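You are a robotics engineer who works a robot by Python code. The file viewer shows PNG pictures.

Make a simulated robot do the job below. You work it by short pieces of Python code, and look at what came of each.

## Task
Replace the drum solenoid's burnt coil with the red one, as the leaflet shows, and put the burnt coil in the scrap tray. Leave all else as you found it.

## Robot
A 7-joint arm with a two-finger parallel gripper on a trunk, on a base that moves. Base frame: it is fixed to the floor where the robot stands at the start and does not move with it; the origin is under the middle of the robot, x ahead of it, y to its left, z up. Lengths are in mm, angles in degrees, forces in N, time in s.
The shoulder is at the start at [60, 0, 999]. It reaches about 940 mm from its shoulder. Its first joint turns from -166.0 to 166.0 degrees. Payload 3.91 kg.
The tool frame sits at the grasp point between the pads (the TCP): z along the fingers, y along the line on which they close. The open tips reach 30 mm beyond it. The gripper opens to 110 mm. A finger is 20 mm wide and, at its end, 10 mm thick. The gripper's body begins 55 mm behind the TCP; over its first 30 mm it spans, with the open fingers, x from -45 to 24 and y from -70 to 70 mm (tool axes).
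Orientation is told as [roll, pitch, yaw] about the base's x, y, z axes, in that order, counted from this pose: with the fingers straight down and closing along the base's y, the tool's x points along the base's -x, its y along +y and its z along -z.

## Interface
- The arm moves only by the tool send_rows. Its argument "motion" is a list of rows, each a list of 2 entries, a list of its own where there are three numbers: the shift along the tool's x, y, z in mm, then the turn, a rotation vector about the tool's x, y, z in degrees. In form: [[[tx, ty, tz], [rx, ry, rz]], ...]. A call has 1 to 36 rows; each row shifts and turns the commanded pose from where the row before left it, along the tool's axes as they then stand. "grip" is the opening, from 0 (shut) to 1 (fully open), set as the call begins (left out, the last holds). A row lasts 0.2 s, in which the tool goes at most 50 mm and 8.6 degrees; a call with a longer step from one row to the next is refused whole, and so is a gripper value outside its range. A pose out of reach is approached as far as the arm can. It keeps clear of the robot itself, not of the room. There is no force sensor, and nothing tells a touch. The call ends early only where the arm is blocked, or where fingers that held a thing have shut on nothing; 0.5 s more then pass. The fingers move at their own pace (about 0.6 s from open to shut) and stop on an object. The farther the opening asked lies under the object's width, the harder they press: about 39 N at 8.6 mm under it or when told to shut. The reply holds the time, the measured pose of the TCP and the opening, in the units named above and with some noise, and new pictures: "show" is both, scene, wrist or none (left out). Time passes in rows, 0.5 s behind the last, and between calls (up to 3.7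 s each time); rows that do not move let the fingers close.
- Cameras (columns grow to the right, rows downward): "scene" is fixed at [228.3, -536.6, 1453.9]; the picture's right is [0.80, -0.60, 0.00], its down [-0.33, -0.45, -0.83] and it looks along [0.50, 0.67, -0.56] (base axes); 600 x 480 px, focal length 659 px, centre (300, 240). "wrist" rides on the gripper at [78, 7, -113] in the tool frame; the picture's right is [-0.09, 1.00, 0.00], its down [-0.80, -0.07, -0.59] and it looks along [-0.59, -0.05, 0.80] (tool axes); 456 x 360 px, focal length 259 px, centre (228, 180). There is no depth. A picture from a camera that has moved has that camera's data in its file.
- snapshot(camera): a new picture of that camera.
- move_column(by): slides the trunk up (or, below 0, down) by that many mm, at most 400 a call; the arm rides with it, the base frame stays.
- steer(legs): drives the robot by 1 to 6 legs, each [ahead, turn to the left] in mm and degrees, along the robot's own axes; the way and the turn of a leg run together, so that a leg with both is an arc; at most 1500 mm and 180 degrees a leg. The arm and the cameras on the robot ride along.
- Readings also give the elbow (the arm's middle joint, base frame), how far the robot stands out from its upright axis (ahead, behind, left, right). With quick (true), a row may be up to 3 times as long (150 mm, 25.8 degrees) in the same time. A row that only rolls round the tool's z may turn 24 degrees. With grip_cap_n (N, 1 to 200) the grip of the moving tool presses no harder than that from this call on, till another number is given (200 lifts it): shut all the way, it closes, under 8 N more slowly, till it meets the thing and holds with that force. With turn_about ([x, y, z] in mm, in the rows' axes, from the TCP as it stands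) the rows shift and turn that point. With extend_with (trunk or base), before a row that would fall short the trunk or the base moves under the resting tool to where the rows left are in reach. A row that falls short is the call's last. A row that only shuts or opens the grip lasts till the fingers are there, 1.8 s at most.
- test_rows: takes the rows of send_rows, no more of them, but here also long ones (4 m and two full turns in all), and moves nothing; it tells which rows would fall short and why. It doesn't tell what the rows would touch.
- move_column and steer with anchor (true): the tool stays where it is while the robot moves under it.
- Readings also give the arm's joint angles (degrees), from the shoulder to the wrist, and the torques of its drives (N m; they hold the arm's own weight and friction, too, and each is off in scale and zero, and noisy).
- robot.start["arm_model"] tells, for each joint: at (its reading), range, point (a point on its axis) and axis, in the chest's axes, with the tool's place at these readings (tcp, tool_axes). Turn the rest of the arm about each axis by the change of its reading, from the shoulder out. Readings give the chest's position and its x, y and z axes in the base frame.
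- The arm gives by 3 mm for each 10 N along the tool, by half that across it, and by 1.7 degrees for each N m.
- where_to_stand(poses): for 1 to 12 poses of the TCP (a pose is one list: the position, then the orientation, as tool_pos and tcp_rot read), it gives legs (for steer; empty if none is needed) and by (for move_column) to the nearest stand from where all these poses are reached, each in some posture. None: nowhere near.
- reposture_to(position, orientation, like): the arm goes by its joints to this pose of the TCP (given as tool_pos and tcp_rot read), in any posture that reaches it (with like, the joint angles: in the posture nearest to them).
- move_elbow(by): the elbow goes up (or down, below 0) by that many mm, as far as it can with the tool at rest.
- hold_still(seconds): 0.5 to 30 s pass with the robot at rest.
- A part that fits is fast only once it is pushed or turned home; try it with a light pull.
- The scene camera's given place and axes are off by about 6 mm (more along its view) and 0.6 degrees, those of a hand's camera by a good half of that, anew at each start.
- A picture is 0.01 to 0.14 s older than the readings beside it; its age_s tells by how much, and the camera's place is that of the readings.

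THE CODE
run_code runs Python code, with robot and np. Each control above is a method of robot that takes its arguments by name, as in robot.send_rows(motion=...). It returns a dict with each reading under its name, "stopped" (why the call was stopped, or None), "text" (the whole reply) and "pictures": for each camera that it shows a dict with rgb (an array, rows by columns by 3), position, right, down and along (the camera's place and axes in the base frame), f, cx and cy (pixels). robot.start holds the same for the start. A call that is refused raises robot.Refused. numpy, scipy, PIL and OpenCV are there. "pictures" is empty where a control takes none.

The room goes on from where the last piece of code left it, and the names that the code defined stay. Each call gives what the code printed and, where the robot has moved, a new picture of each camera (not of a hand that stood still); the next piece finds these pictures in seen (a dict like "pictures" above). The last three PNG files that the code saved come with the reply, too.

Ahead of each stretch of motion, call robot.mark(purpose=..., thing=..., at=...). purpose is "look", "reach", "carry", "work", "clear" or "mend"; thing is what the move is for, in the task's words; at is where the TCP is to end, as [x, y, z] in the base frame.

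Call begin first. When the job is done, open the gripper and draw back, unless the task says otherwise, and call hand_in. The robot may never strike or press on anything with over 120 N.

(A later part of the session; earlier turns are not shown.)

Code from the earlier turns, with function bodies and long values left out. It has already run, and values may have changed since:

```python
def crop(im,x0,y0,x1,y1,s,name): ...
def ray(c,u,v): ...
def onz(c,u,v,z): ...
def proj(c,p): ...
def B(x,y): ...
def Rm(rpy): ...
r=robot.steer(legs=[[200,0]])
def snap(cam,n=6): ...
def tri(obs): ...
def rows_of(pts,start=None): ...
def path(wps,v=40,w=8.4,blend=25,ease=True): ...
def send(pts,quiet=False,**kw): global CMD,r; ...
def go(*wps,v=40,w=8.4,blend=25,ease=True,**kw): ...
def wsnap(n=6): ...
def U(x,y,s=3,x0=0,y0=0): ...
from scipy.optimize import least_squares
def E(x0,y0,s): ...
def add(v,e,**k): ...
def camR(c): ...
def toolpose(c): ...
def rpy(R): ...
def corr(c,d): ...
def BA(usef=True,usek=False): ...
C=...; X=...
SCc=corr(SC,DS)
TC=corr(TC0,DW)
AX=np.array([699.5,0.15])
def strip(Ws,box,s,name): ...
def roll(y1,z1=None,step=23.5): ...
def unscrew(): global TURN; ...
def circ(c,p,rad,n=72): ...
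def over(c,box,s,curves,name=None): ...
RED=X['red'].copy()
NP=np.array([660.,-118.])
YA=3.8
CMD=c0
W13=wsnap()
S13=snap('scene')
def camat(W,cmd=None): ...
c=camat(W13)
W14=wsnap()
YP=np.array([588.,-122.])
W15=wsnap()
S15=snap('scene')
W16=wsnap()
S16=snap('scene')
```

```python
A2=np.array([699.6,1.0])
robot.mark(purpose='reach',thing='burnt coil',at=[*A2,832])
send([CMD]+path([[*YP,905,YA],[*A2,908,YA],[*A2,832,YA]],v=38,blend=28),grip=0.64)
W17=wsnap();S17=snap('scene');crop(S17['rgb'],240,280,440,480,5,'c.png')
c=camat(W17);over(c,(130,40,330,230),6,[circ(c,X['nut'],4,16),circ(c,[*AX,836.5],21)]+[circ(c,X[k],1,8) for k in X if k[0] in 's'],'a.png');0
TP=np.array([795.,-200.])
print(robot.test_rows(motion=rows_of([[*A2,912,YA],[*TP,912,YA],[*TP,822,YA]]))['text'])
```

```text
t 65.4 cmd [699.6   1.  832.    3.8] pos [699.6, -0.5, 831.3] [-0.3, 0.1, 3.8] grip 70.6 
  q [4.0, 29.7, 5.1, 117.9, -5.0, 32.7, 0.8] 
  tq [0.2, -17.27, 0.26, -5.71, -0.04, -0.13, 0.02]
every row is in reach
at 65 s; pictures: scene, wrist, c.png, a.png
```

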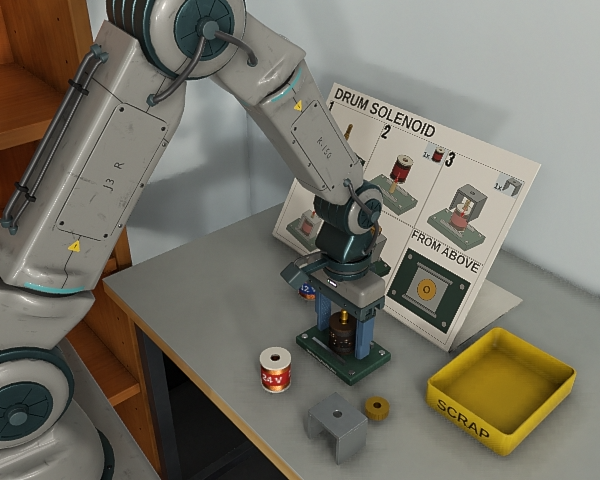

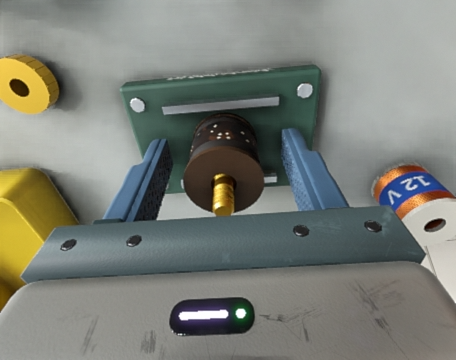

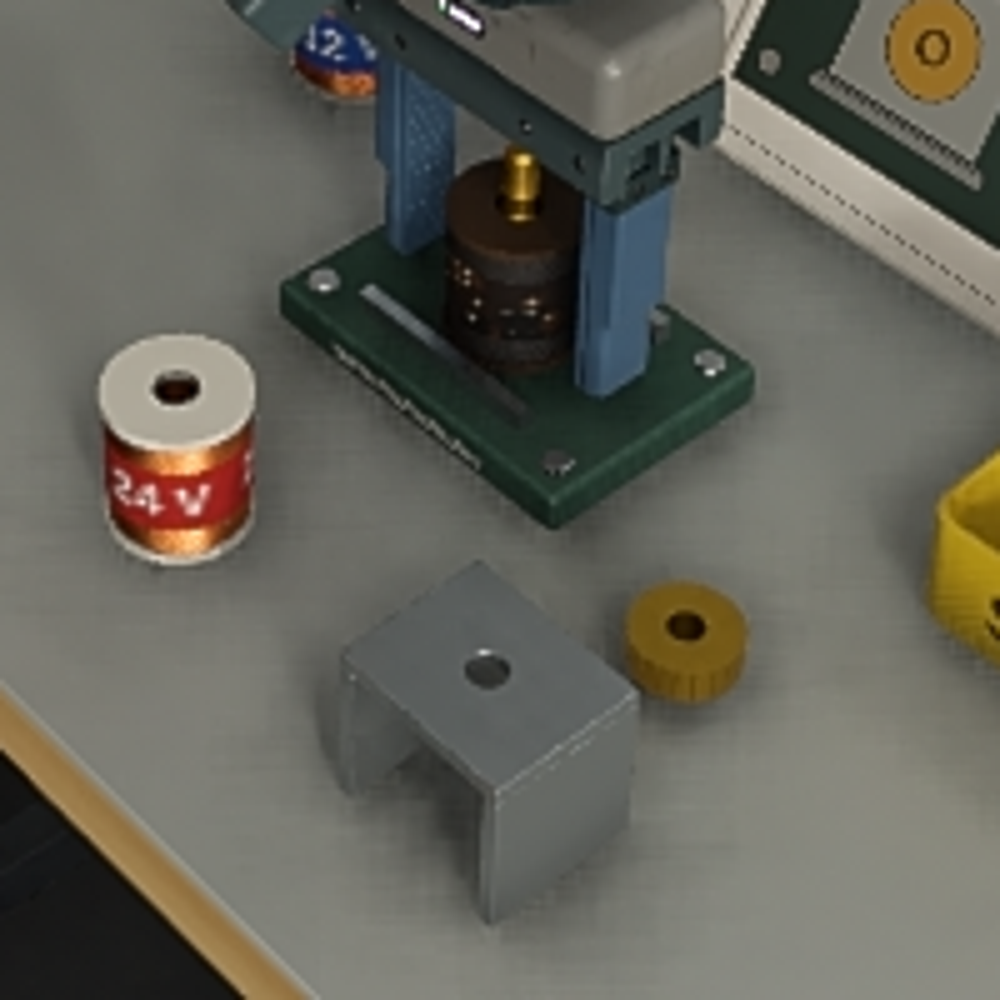

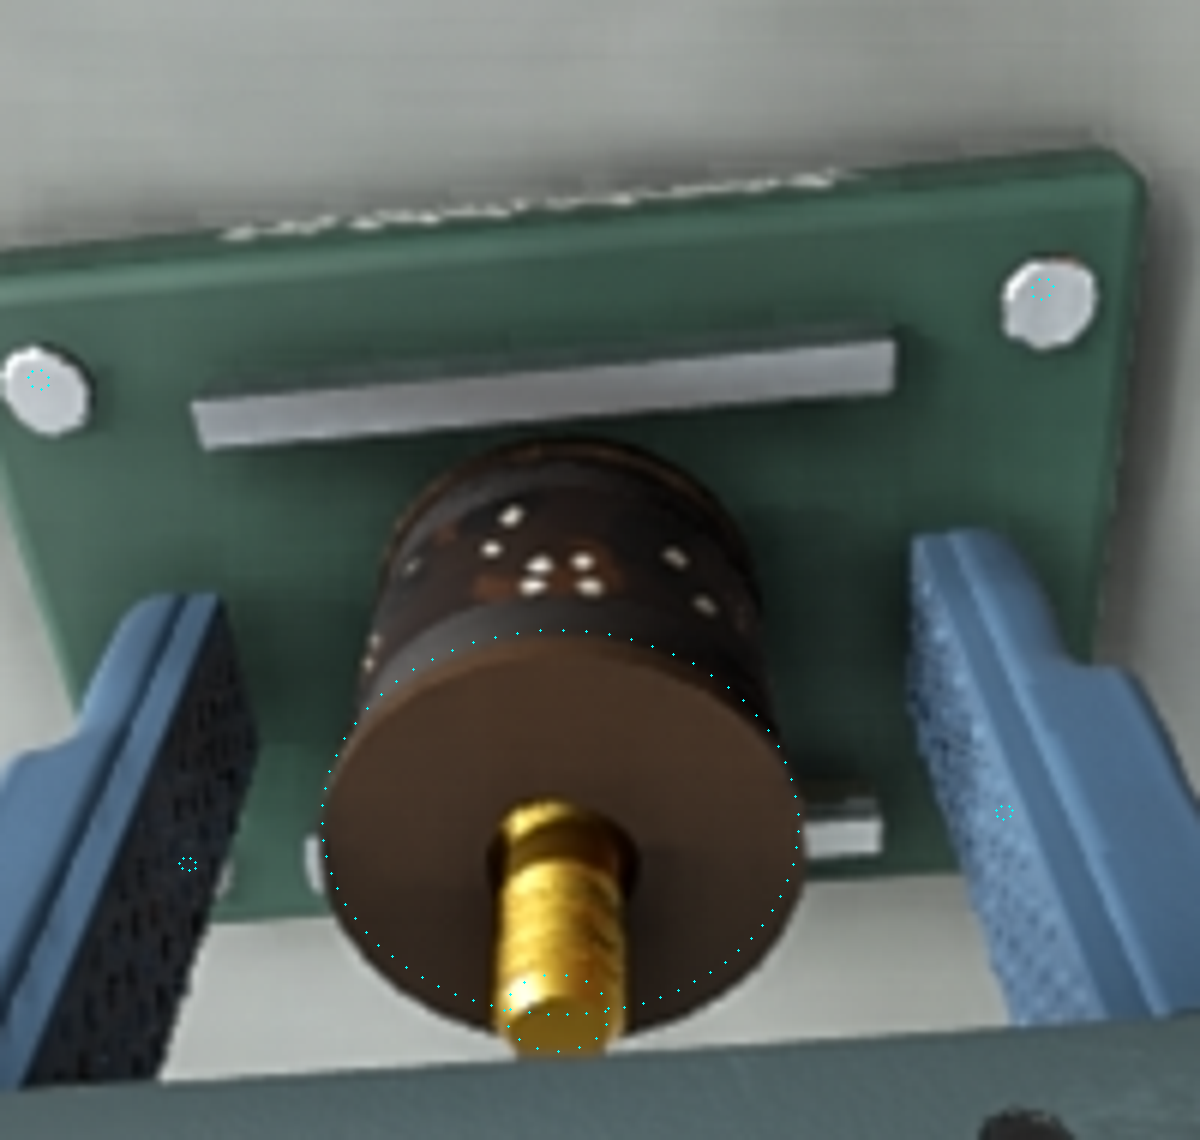

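```python
send([CMD],grip=0.0)
W18=wsnap()
assert 37<r['grip_width']<44
robot.mark(purpose='carry',thing='burnt coil',at=[*TP,821.5])
c0=CMD.copy();pts=[[*A2,z,YA] for z in (837,848,864,882,900)];CMD=np.array(pts[-1],float)
pts+=path([[*A2,922,YA],[*TP,905,YA],[*TP,833,YA]],v=35,blend=30,ease=False)+[[*TP,825,YA],[*TP,821.5,YA]];CMD=c0
print(np.array(pts))
send(pts)
W19=wsnap();S19=snap('scene');crop(S19['rgb'],400,280,600,480,5,'c.png');strip([W18,W19],(140,40,320,220),4,'a.png')
```

```text
t 66.8 cmd [699.6   1.  832.    3.8] pos [700.2, -0.2, 831.8] [-0.3, 0.1, 3.8] grip 42.8 
  q [4.1, 29.6, 5.0, 117.9, -5.0, 32.8, 0.7] 
  tq [0.12, -17.41, 0.75, -5.42, 0.11, -0.2, 0.06]
[[ 699.6     1.    837.      3.8 ]
 [ 699.6     1.    848.      3.8 ]
 [ 699.6     1.    864.      3.8 ]
 [ 699.6     1.    882.      3.8 ]
 [ 699.6     1.    900.      3.8 ]
 [ 707.37  -15.36  920.05    3.8 ]
 [ 721.62  -45.4   918.08    3.8 ]
 [ 735.87  -75.42  915.54    3.8 ]
 [ 750.12 -105.44  913.      3.8 ]
 [ 764.36 -135.45  910.46    3.8 ]
 [ 778.61 -165.47  907.92    3.8 ]
 [ 791.82 -193.29  897.89    3.8 ]
 [ 795.   -200.    866.32    3.8 ]
 [ 795.   -200.    833.      3.8 ]
 [ 795.   -200.    825.      3.8 ]
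 [ 795.   -200.    821.5     3.8 ]]
t 70.3 cmd [ 795.  -200.   821.5    3.8] pos [795.4, -200.6, 822.9] [-0.3, 0.1, 3.8] grip 42.8 
  q [22.0, 44.7, 2.4, 89.3, -2.7, 46.1, -22.3] 
  tq [0.23, -24.1, 0.42, -7.18, 0.01, -0.12, 0.06]
at 70 s; pictures: scene, wrist, c.png, a.png
```

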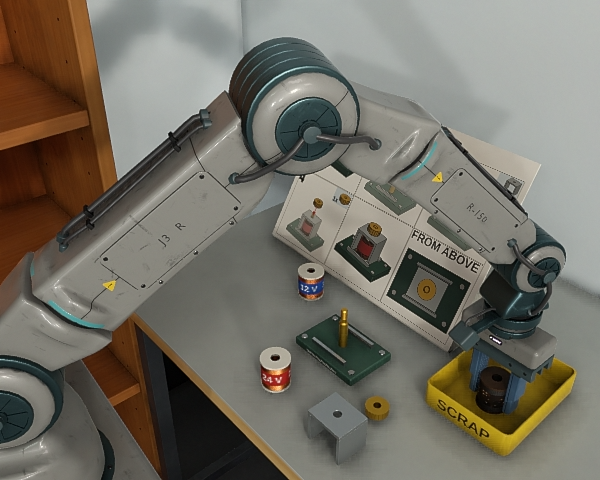

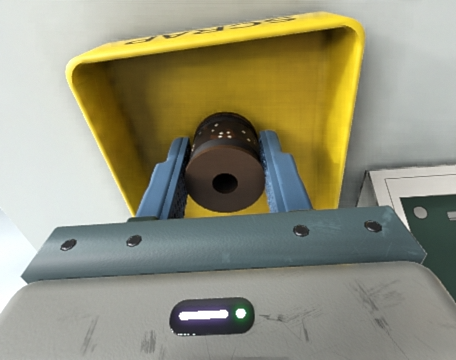

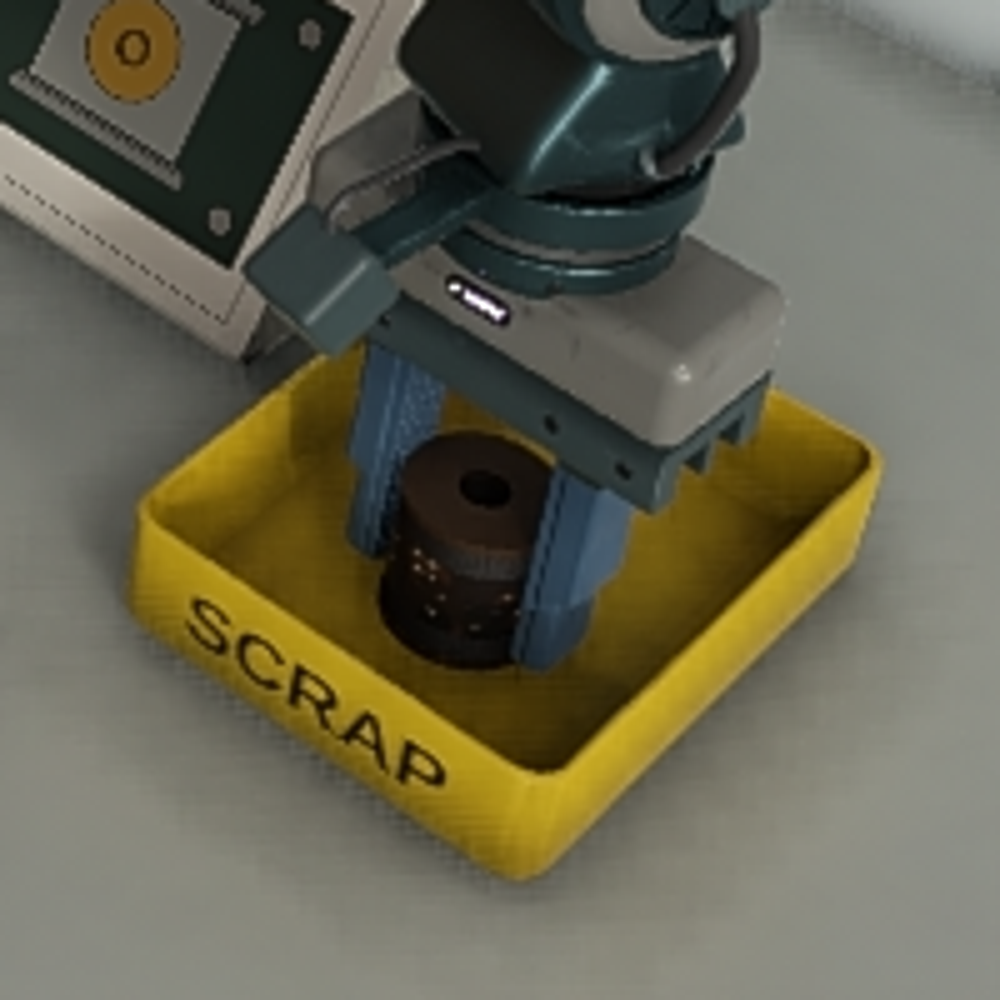

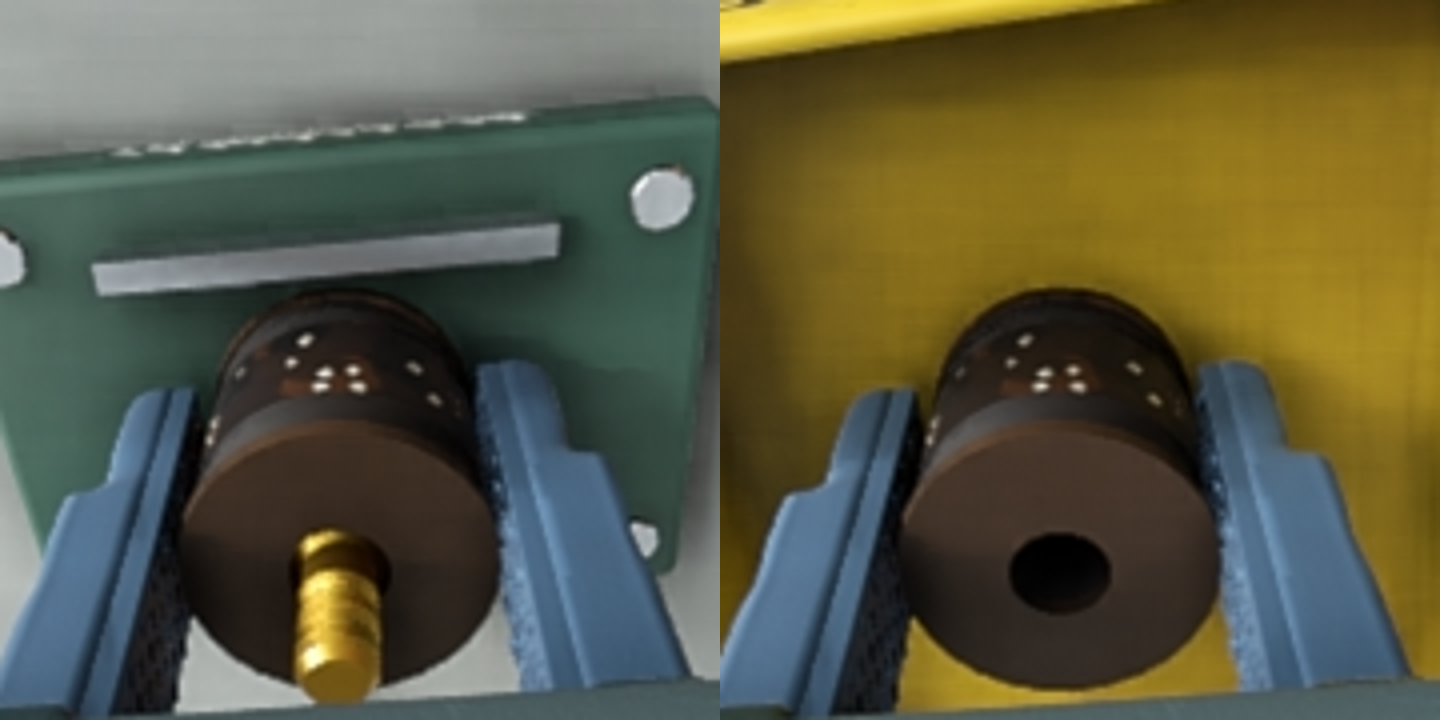

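```python
RP=RED[:2]+[0.3,0.9]
robot.mark(purpose='reach',thing='red coil',at=[*RP,819.7])
send([CMD]+path([[*TP,905,YA],[*RP,905,YA],[*RP,819.7,YA]],v=42,blend=28),grip=0.55)
W20=wsnap();S20=snap('scene');crop(S20['rgb'],200,280,600,480,3,'c.png');strip([W17,W20],(140,40,320,220),4,'a.png')
```

```text
t 73.6 cmd [586.34  10.3  819.7    3.8 ] pos [585.5, 10.4, 818.6] [-0.3, 0.2, 3.8] grip 60.7 
  q [4.1, 21.1, 6.7, 139.0, -7.5, 20.4, 5.4] 
  tq [0.41, -13.64, 0.42, -3.92, 0.03, -0.12, 0.02]
at 74 s; pictures: scene, wrist, c.png, a.png
```

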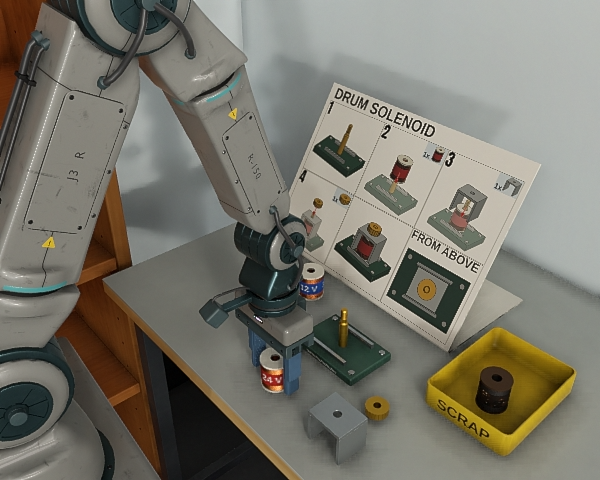

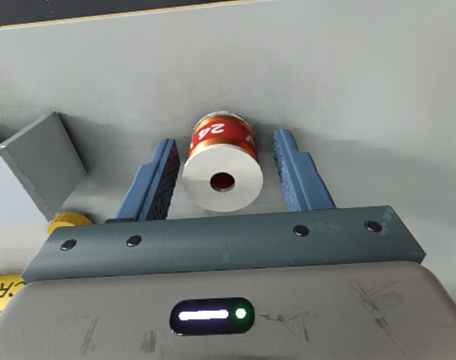

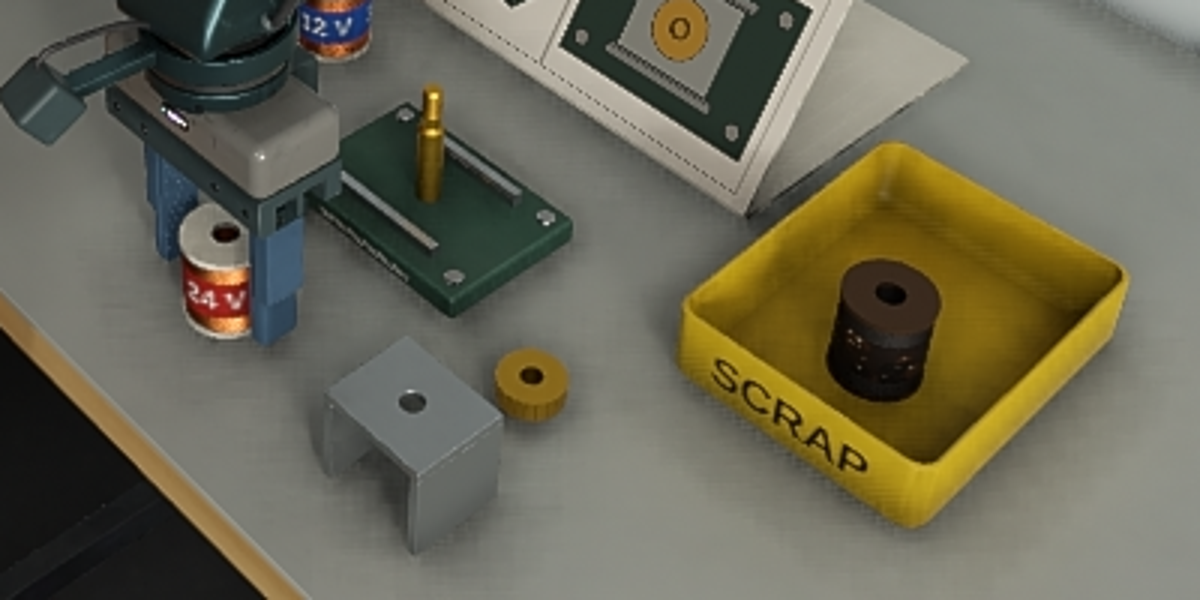

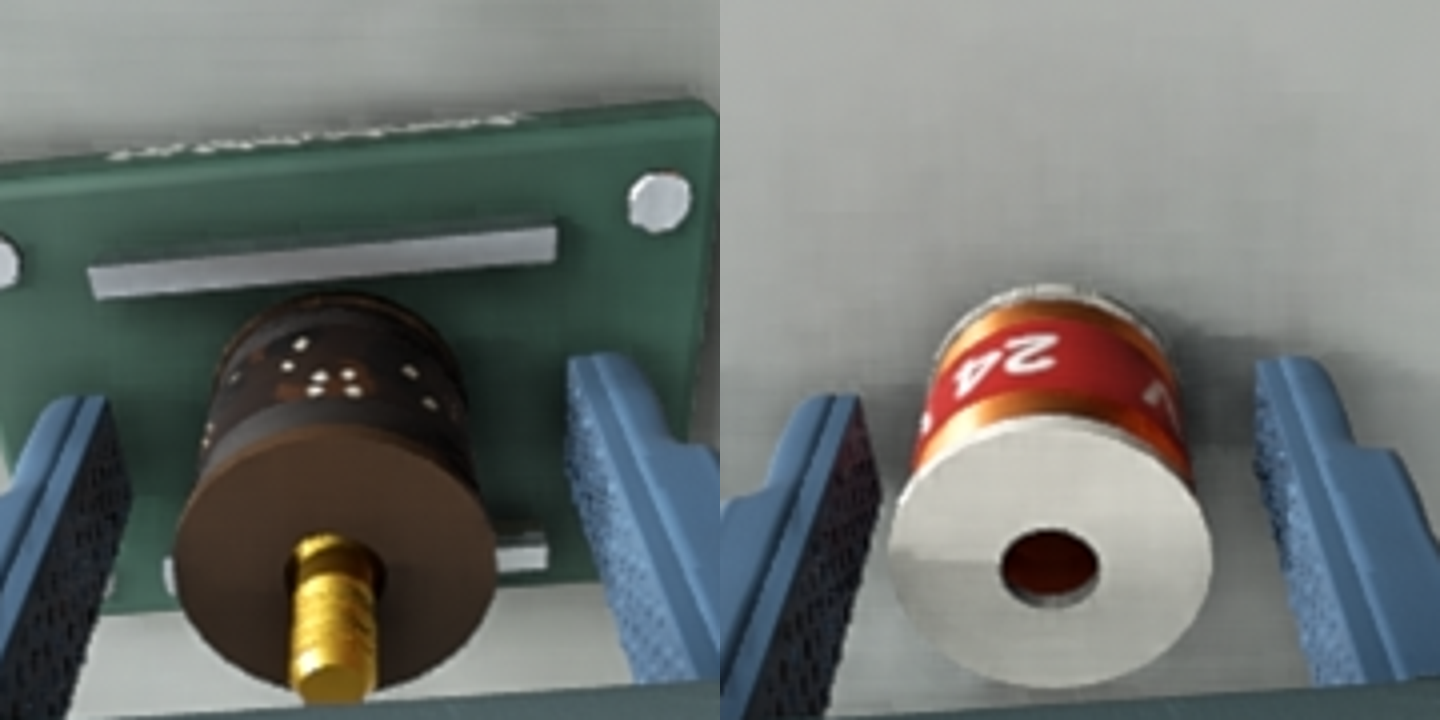

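```python
send([CMD],grip=0.0)
W21=wsnap()
assert 37<r['grip_width']<44
robot.mark(purpose='carry',thing='red coil',at=[*A2,903])
go([*RP,918,YA],[*A2,918,YA],[*A2,903,YA],v=32,blend=30)
W22=wsnap();S22=snap('scene',12);crop(S22['rgb'],290,250,400,390,8,'c.png');strip([W19,W22],(140,40,320,220),4,'a.png');crop(W22['rgb'],140,30,320,220,6,'b.png')
```

```text
t 74.6 cmd [586.34  10.3  819.7    3.8 ] pos [587.2, 10.2, 820.9] [-0.2, 0.2, 3.8] grip 42.5 
  q [4.4, 20.9, 7.0, 139.0, -7.3, 20.5, 5.1] 
  tq [-0.25, -12.85, 0.56, -4.1, 0.02, -0.09, 0.07]
t 76.7 cmd [699.6   1.  903.    3.8] pos [698.8, 1.5, 903.0] [-0.2, 0.2, 3.8] grip 42.5 
  q [6.7, 21.6, 8.2, 115.6, -4.6, 43.2, 0.6] 
  tq [0.09, -17.29, 0.6, -6.94, 0.0, -0.15, 0.07]
at 77 s; pictures: scene, wrist, c.png, a.png, b.png
```

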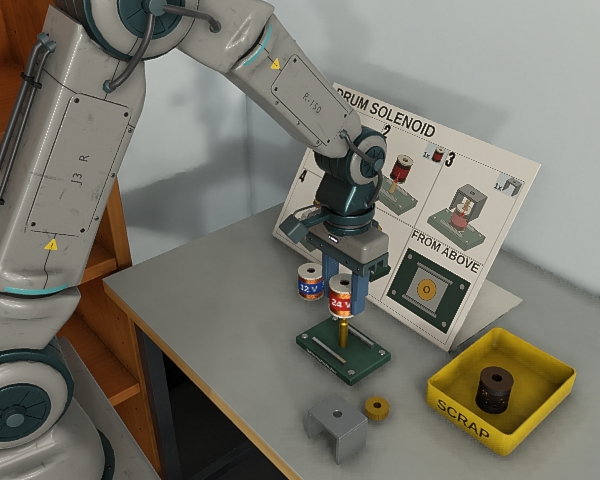

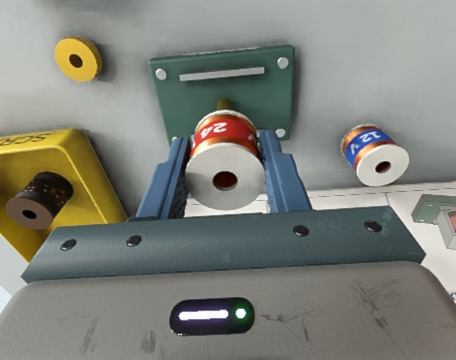

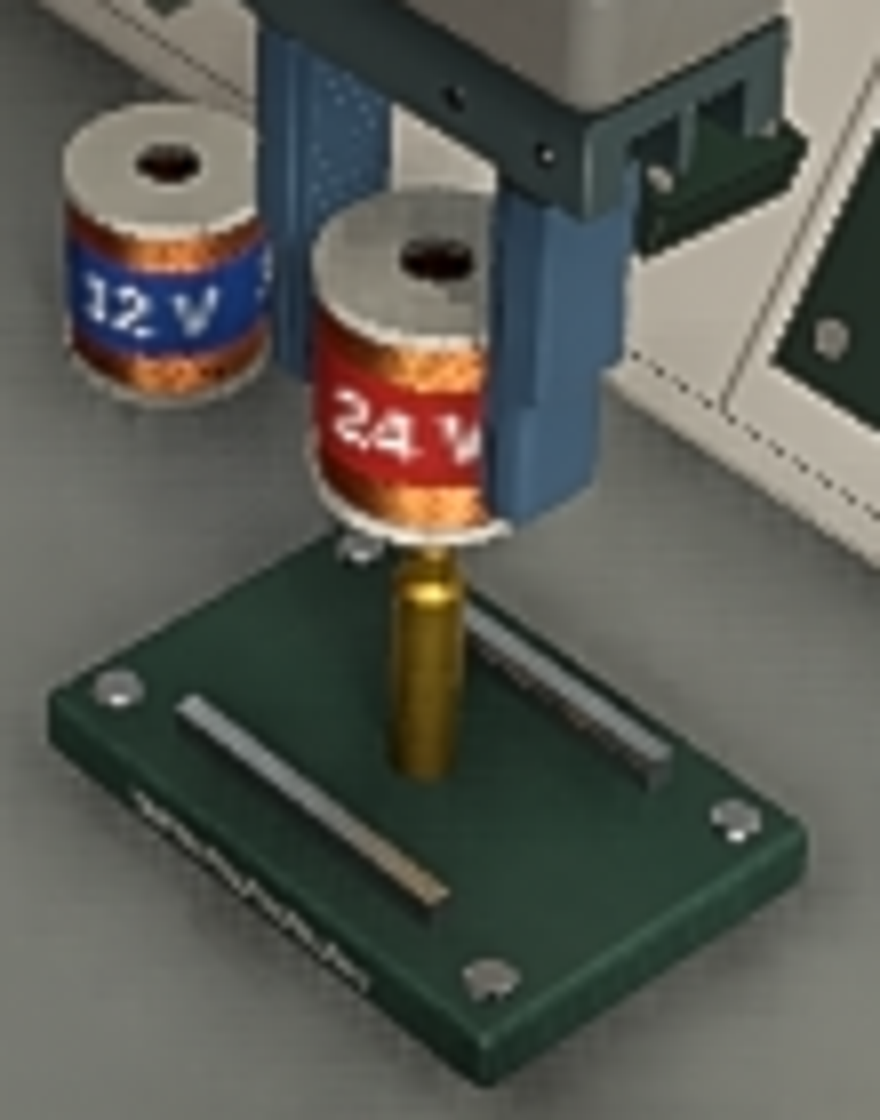

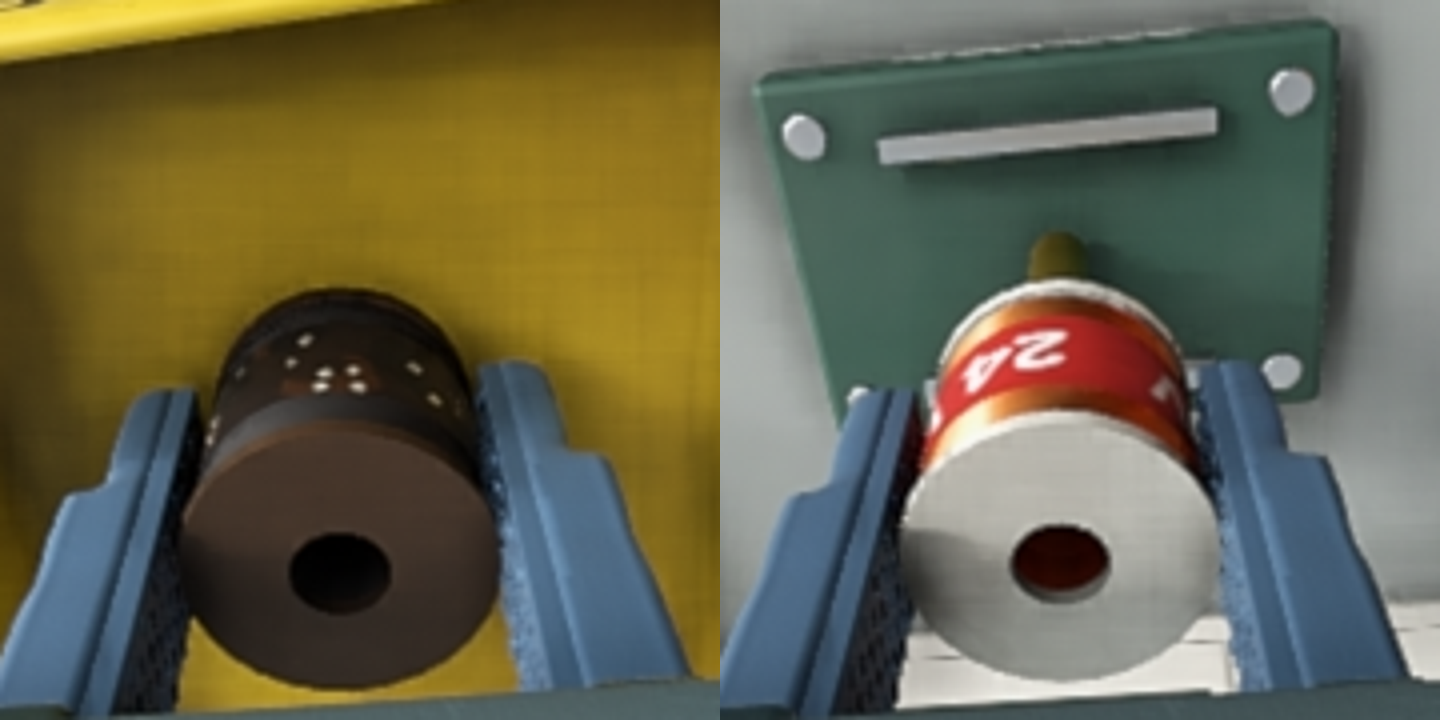

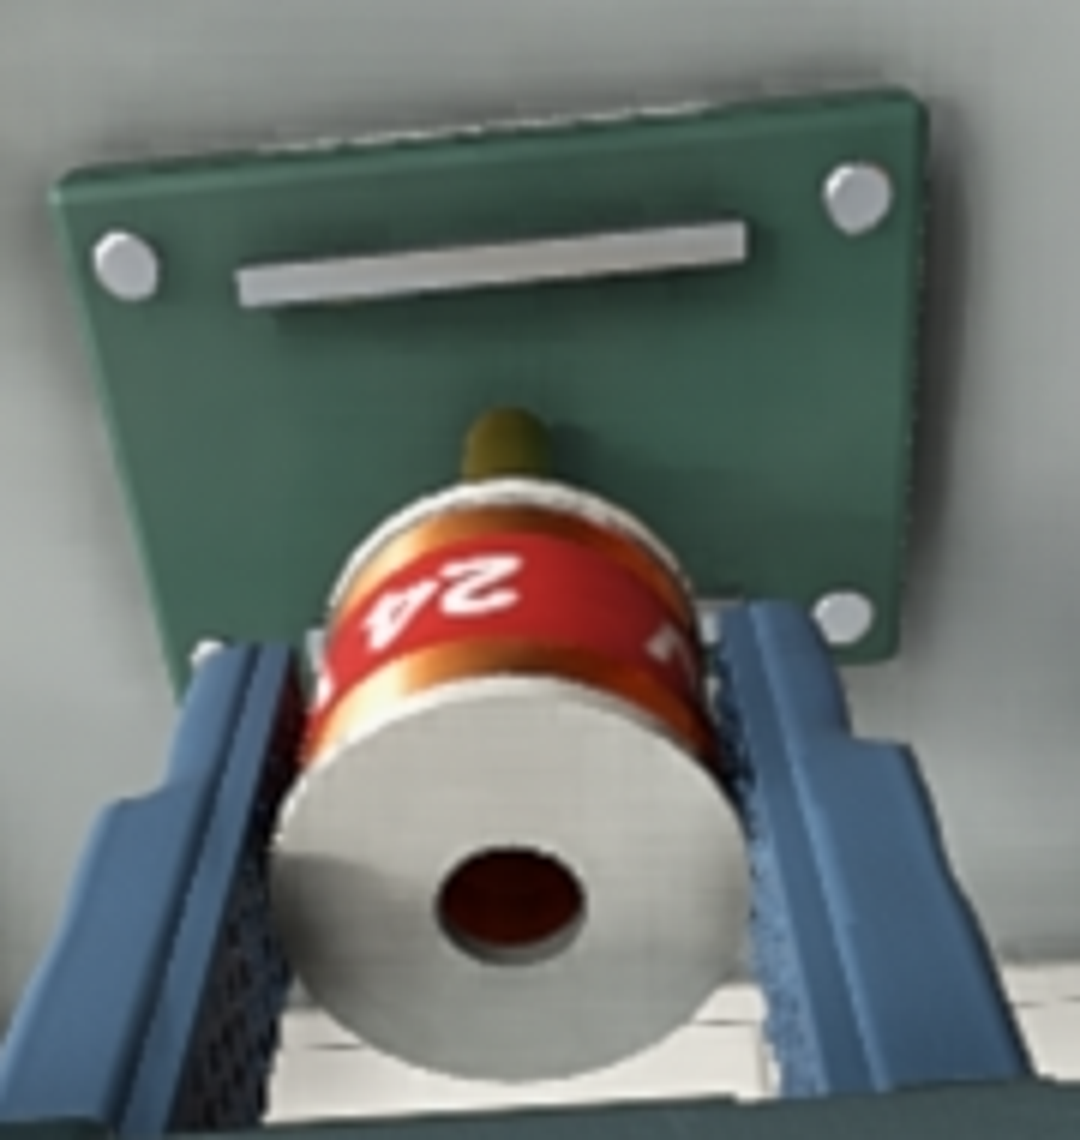

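```python
def camTR(W,p,R):
    o=dict(W);o['position']=p+R@TC['position']
    for k in('right','down','along'):o[k]=R@TC[k]
    return o
def pnp(W,obs):
    p0=(np.array(W['r']['tool_pos'])+toolpose(W)[0])/2;a0=np.array(W['r']['tcp_rot'],float)
    def f(x):
        c=camTR(W,p0+x[:3],Rm(a0+x[3:]))
        return np.r_[np.ravel([(proj(c,X[k])-u)/.3 for k,u in obs.items()]),x[:3]/1.0,x[3:]/.1]
    s=least_squares(f,np.zeros(6));print('res',s.fun[:-6]*.3,'d',s.x)
    return p0+s.x[:3],Rm(a0+s.x[3:])
e=E(140,30,6)
p,R=pnp(W22,dict(sNR=e(126,266),sNL=e(858,199),sFL=e(844,617),blue=(383.5,167.5)))
print(p,rpy(R))
for zt in(-4,-5,-6):
    h=onz(TC,*e(511,906),zt);print(zt,h,p+R@h,'bottom',p+R@(h+[0,0,44]), 'dia',np.linalg.norm(onz(TC,*e(272,880),zt)-onz(TC,*e(750,870),zt)))
print('burnt',onz(TC,*E(140,40,4)(340,573),-5))
e=E(290,250,8)
for z in (907,908,909):print(onz(SCc,*e(437,260),z))
print(onz(SCc,*E(200,280,3)(433,89),859))
```

```text
res [ 0.04 -0.03 -0.21 -0.31  0.36  0.62 -0.2  -0.25] d [-0.16 -0.6  -0.65 -0.05 -0.01  0.03]
[698.5    1.49 902.01] [-0.25  0.19  3.83]
-4 [-1.04  0.02 -4.  ] [699.55   1.6  906.01] bottom [699.41   1.4  862.01] dia 42.05545956431123
-5 [-0.3  0.1 -5. ] [698.8    1.63 907.01] bottom [698.67   1.43 863.01] dia 41.67616228690118
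-6 [ 0.45  0.18 -6.  ] [698.06   1.66 908.01] bottom [697.92   1.46 864.01] dia 41.296865009491135
burnt [-1.78 -0.13 -5.  ]
[698.87   1.13 907.  ]
[698.01   0.15 908.  ]
[697.14  -0.84 909.  ]
[699.68   0.24 859.  ]
at 77 s; pictures: none, as the robot has not moved
```

```python
A3=A2+[0.5,-1.1]
robot.mark(purpose='carry',thing='red coil',at=[*A3,831])
send([[*A3,z,YA] for z in (901.5,898,893,886,878,872,866)])
W23=wsnap();S23=snap('scene');crop(S23['rgb'],290,250,400,390,8,'c.png')
if abs(r['tool_pos'][2]-866)<2 and not r['stopped'] and np.abs(W23['rgb'][172:192,212:238].astype(float).mean(2)-W22['rgb'][172:192,212:238].mean(2)).mean()<25:
    send([[*A3,z,YA] for z in (858,848,839,834,831)])
    W23=wsnap();S23=snap('scene');crop(S23['rgb'],290,250,400,390,8,'c.png')
strip([W18,W23],(140,40,320,220),4,'a.png')
```

```text
t 78.5 cmd [700.1  -0.1 866.    3.8] pos [699.9, 0.2, 866.8] [-0.2, 0.2, 3.8] grip 42.5 
  q [6.2, 25.6, 7.5, 116.9, -5.5, 37.9, 1.1] 
  tq [-0.03, -17.69, 0.59, -6.85, -0.03, -0.12, 0.1]
t 79.7 cmd [700.1  -0.1 831.    3.8] pos [700.3, -0.2, 833.5] [0.0, 0.1, 3.9] grip 42.5 
  q [5.8, 29.4, 6.9, 117.7, -6.2, 33.3, 1.6] 
  tq [0.46, -15.03, 0.73, -5.08, -0.01, -0.1, 0.03]
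at 80 s; pictures: scene, wrist, c.png, a.png
```

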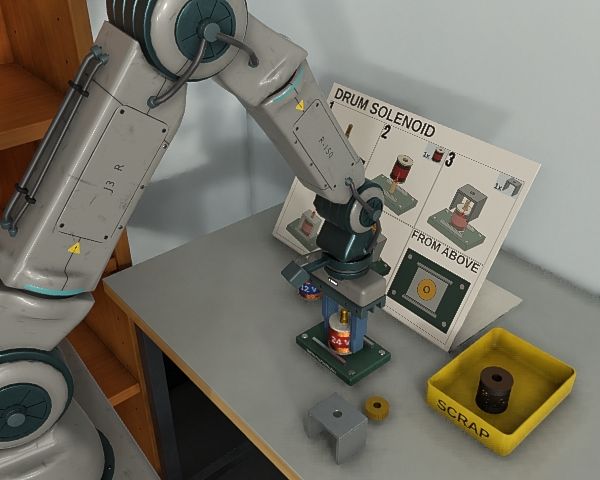

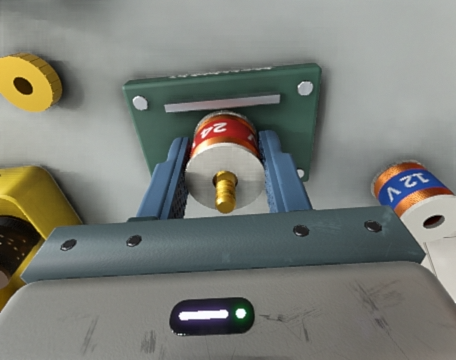

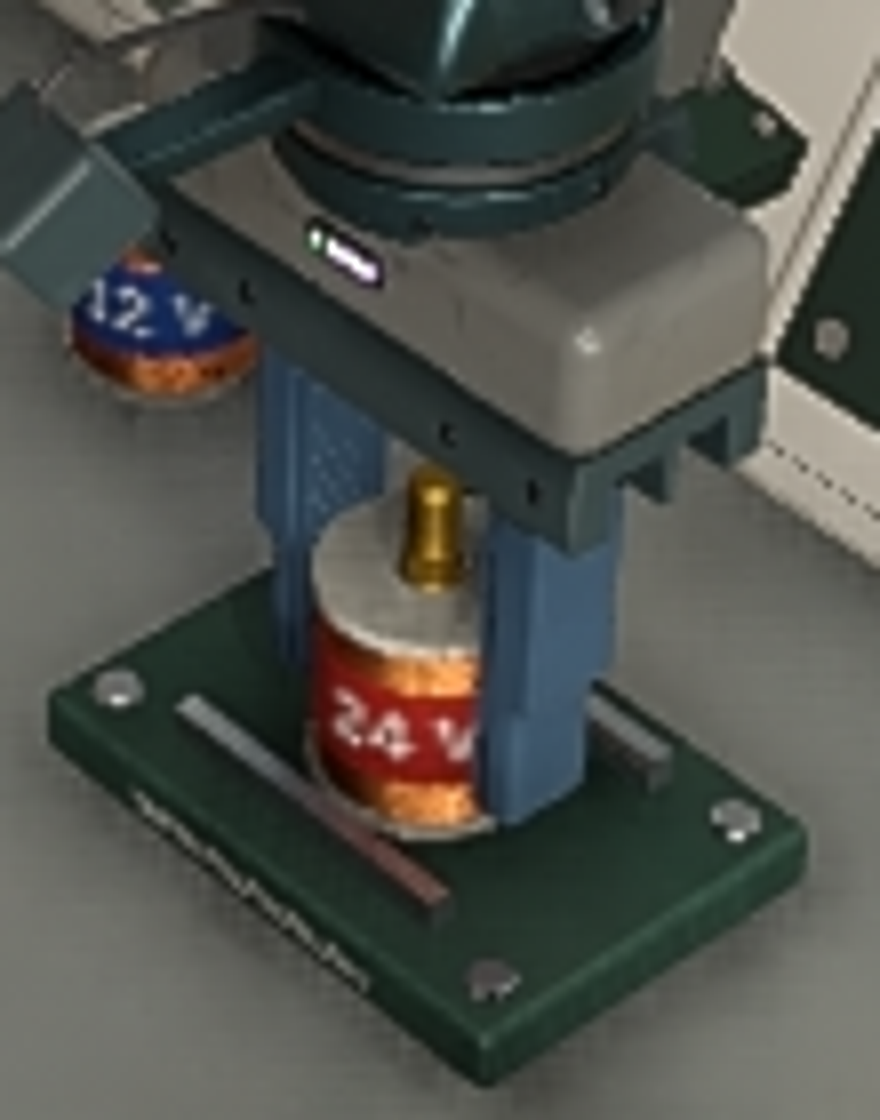

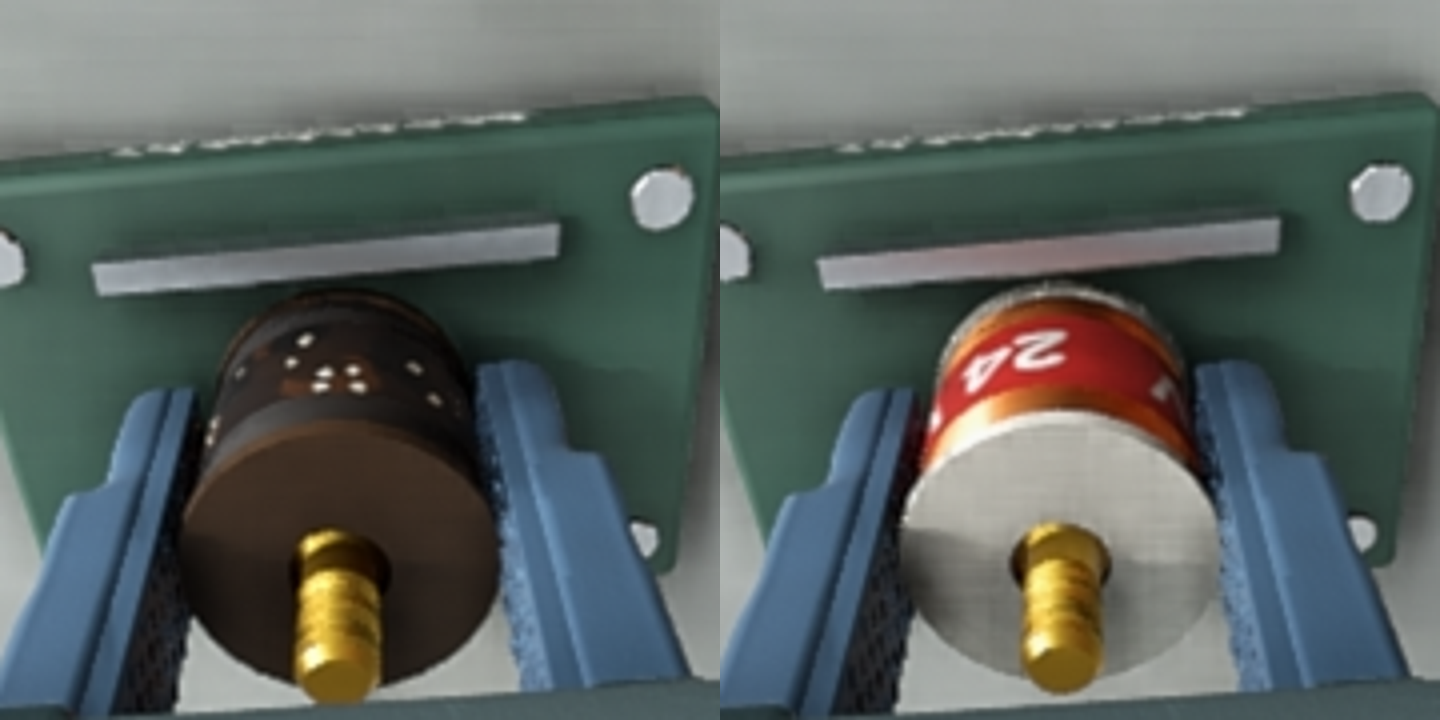

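```python
robot.mark(purpose='reach',thing='solenoid yoke',at=[*YP,833.5])
send([CMD]+path([[*A3,915,YA],[*YP,905,YA],[*YP,833.5,YA]],v=38,blend=28),grip=0.68)
W24=wsnap();strip([W16,W24],(140,40,320,220),4,'a.png')
S24=snap('scene');strip([S15,S24],(290,290,400,390),6,'c.png')
```

```text
t 82.4 cmd [ 588.  -122.   833.5    3.8] pos [588.8, -121.3, 833.6] [0.0, 0.2, 3.9] grip 74.6 
  q [22.8, 20.7, 2.8, 134.3, -2.4, 25.2, -21.8] 
  tq [0.26, -13.11, 0.09, -4.28, -0.07, -0.12, 0.07]
at 82 s; pictures: scene, wrist, a.png, c.png
```

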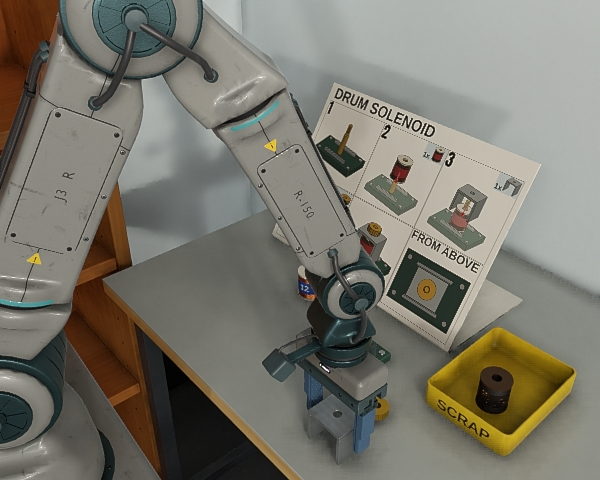

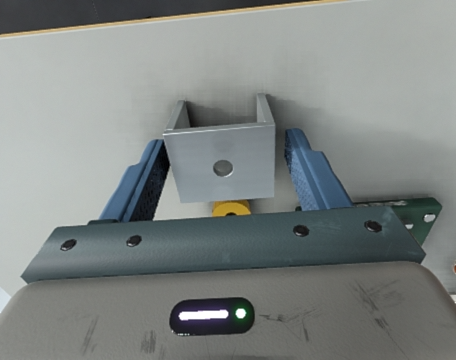

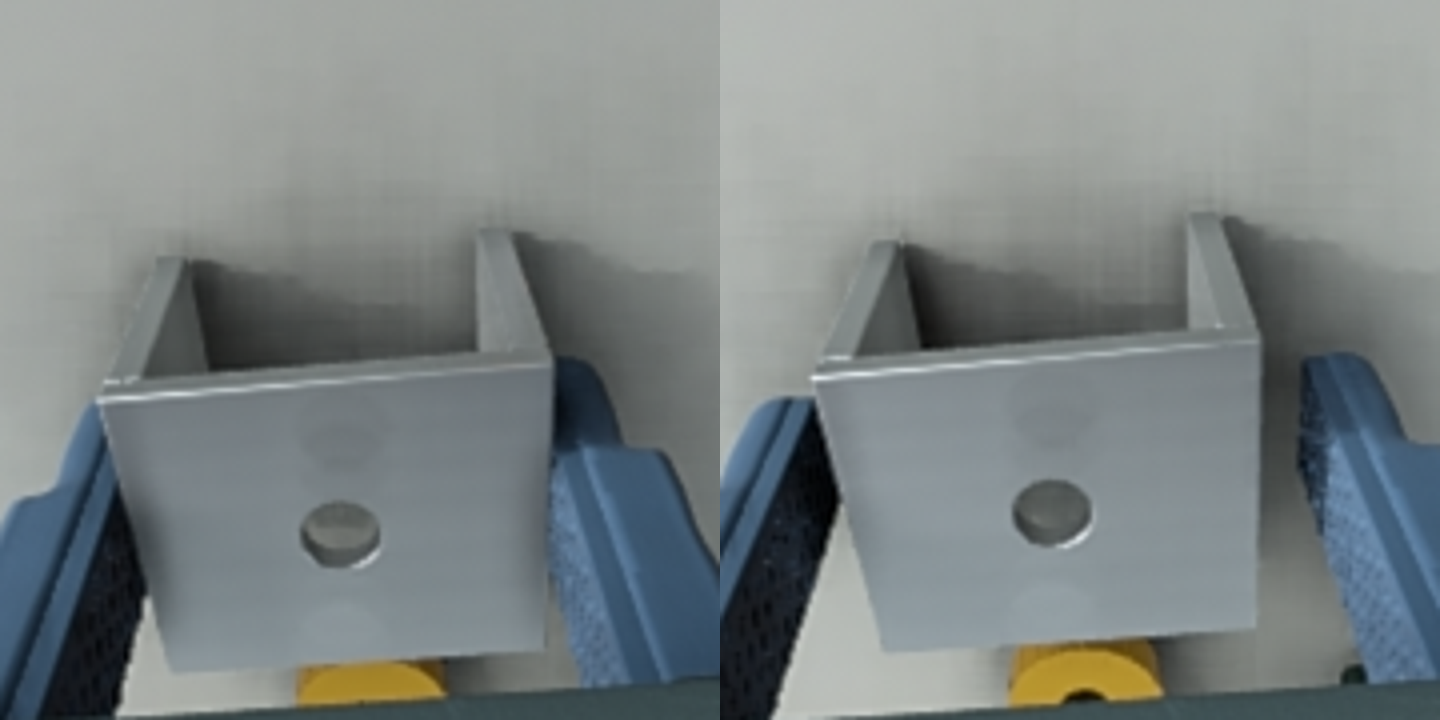

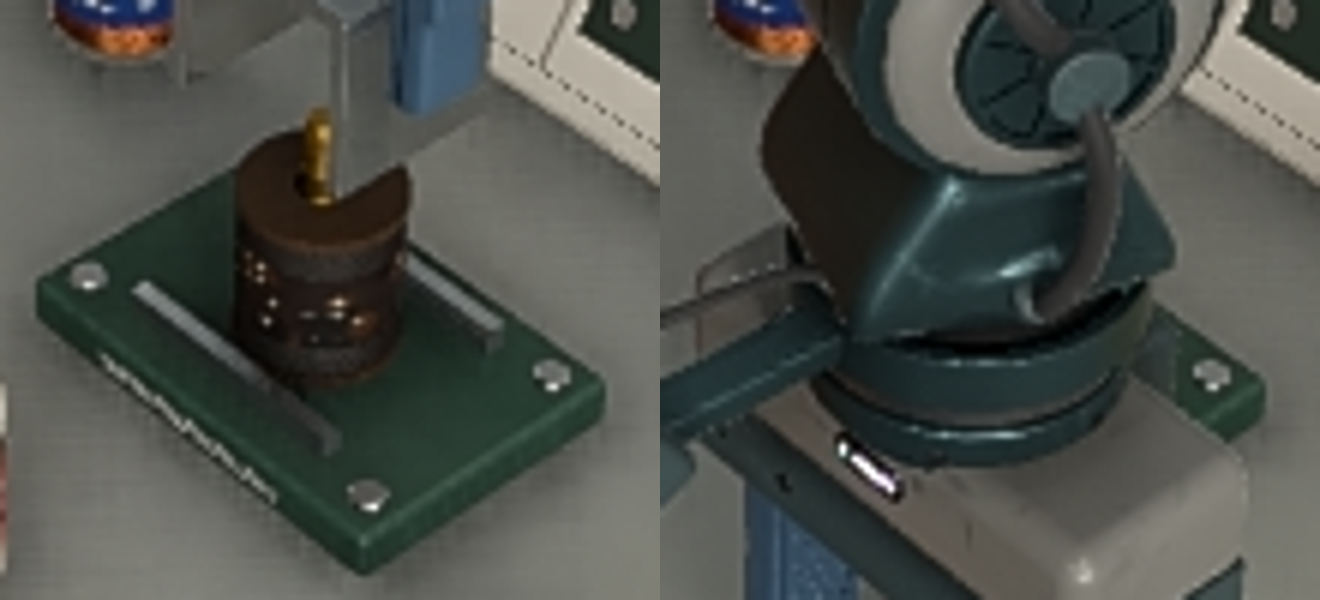

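```python
send([CMD],grip=0.0)
W25=wsnap()
assert 53<r['grip_width']<60
A4=np.array([700.3,-0.3])
robot.mark(purpose='carry',thing='solenoid yoke',at=[*A4,897])
go([*YP,930,YA],[*A4,932,YA],[*A4,897,YA],v=36,blend=26)
W26=wsnap();S26=snap('scene',12);crop(S26['rgb'],290,250,400,390,8,'c.png');strip([W15,W26],(140,40,320,220),4,'a.png');crop(W26['rgb'],140,30,320,220,6,'b.png')
```

```text
t 83.4 cmd [ 588.  -122.   833.5    3.8] pos [588.6, -121.2, 833.4] [0.0, 0.1, 3.9] grip 57.8 
  q [22.8, 20.7, 2.8, 134.3, -2.4, 25.1, -21.8] 
  tq [0.32, -13.43, 0.29, -4.8, 0.06, 0.01, 0.03]
t 85.6 cmd [700.3  -0.3 897.    3.8] pos [702.2, -1.9, 898.1] [0.1, 0.2, 3.9] grip 57.9 
  q [7.3, 22.5, 8.6, 115.5, -4.8, 42.5, 0.3] 
  tq [0.02, -17.64, 0.62, -6.85, -0.01, -0.11, 0.03]
at 86 s; pictures: scene, wrist, c.png, a.png, b.png
```

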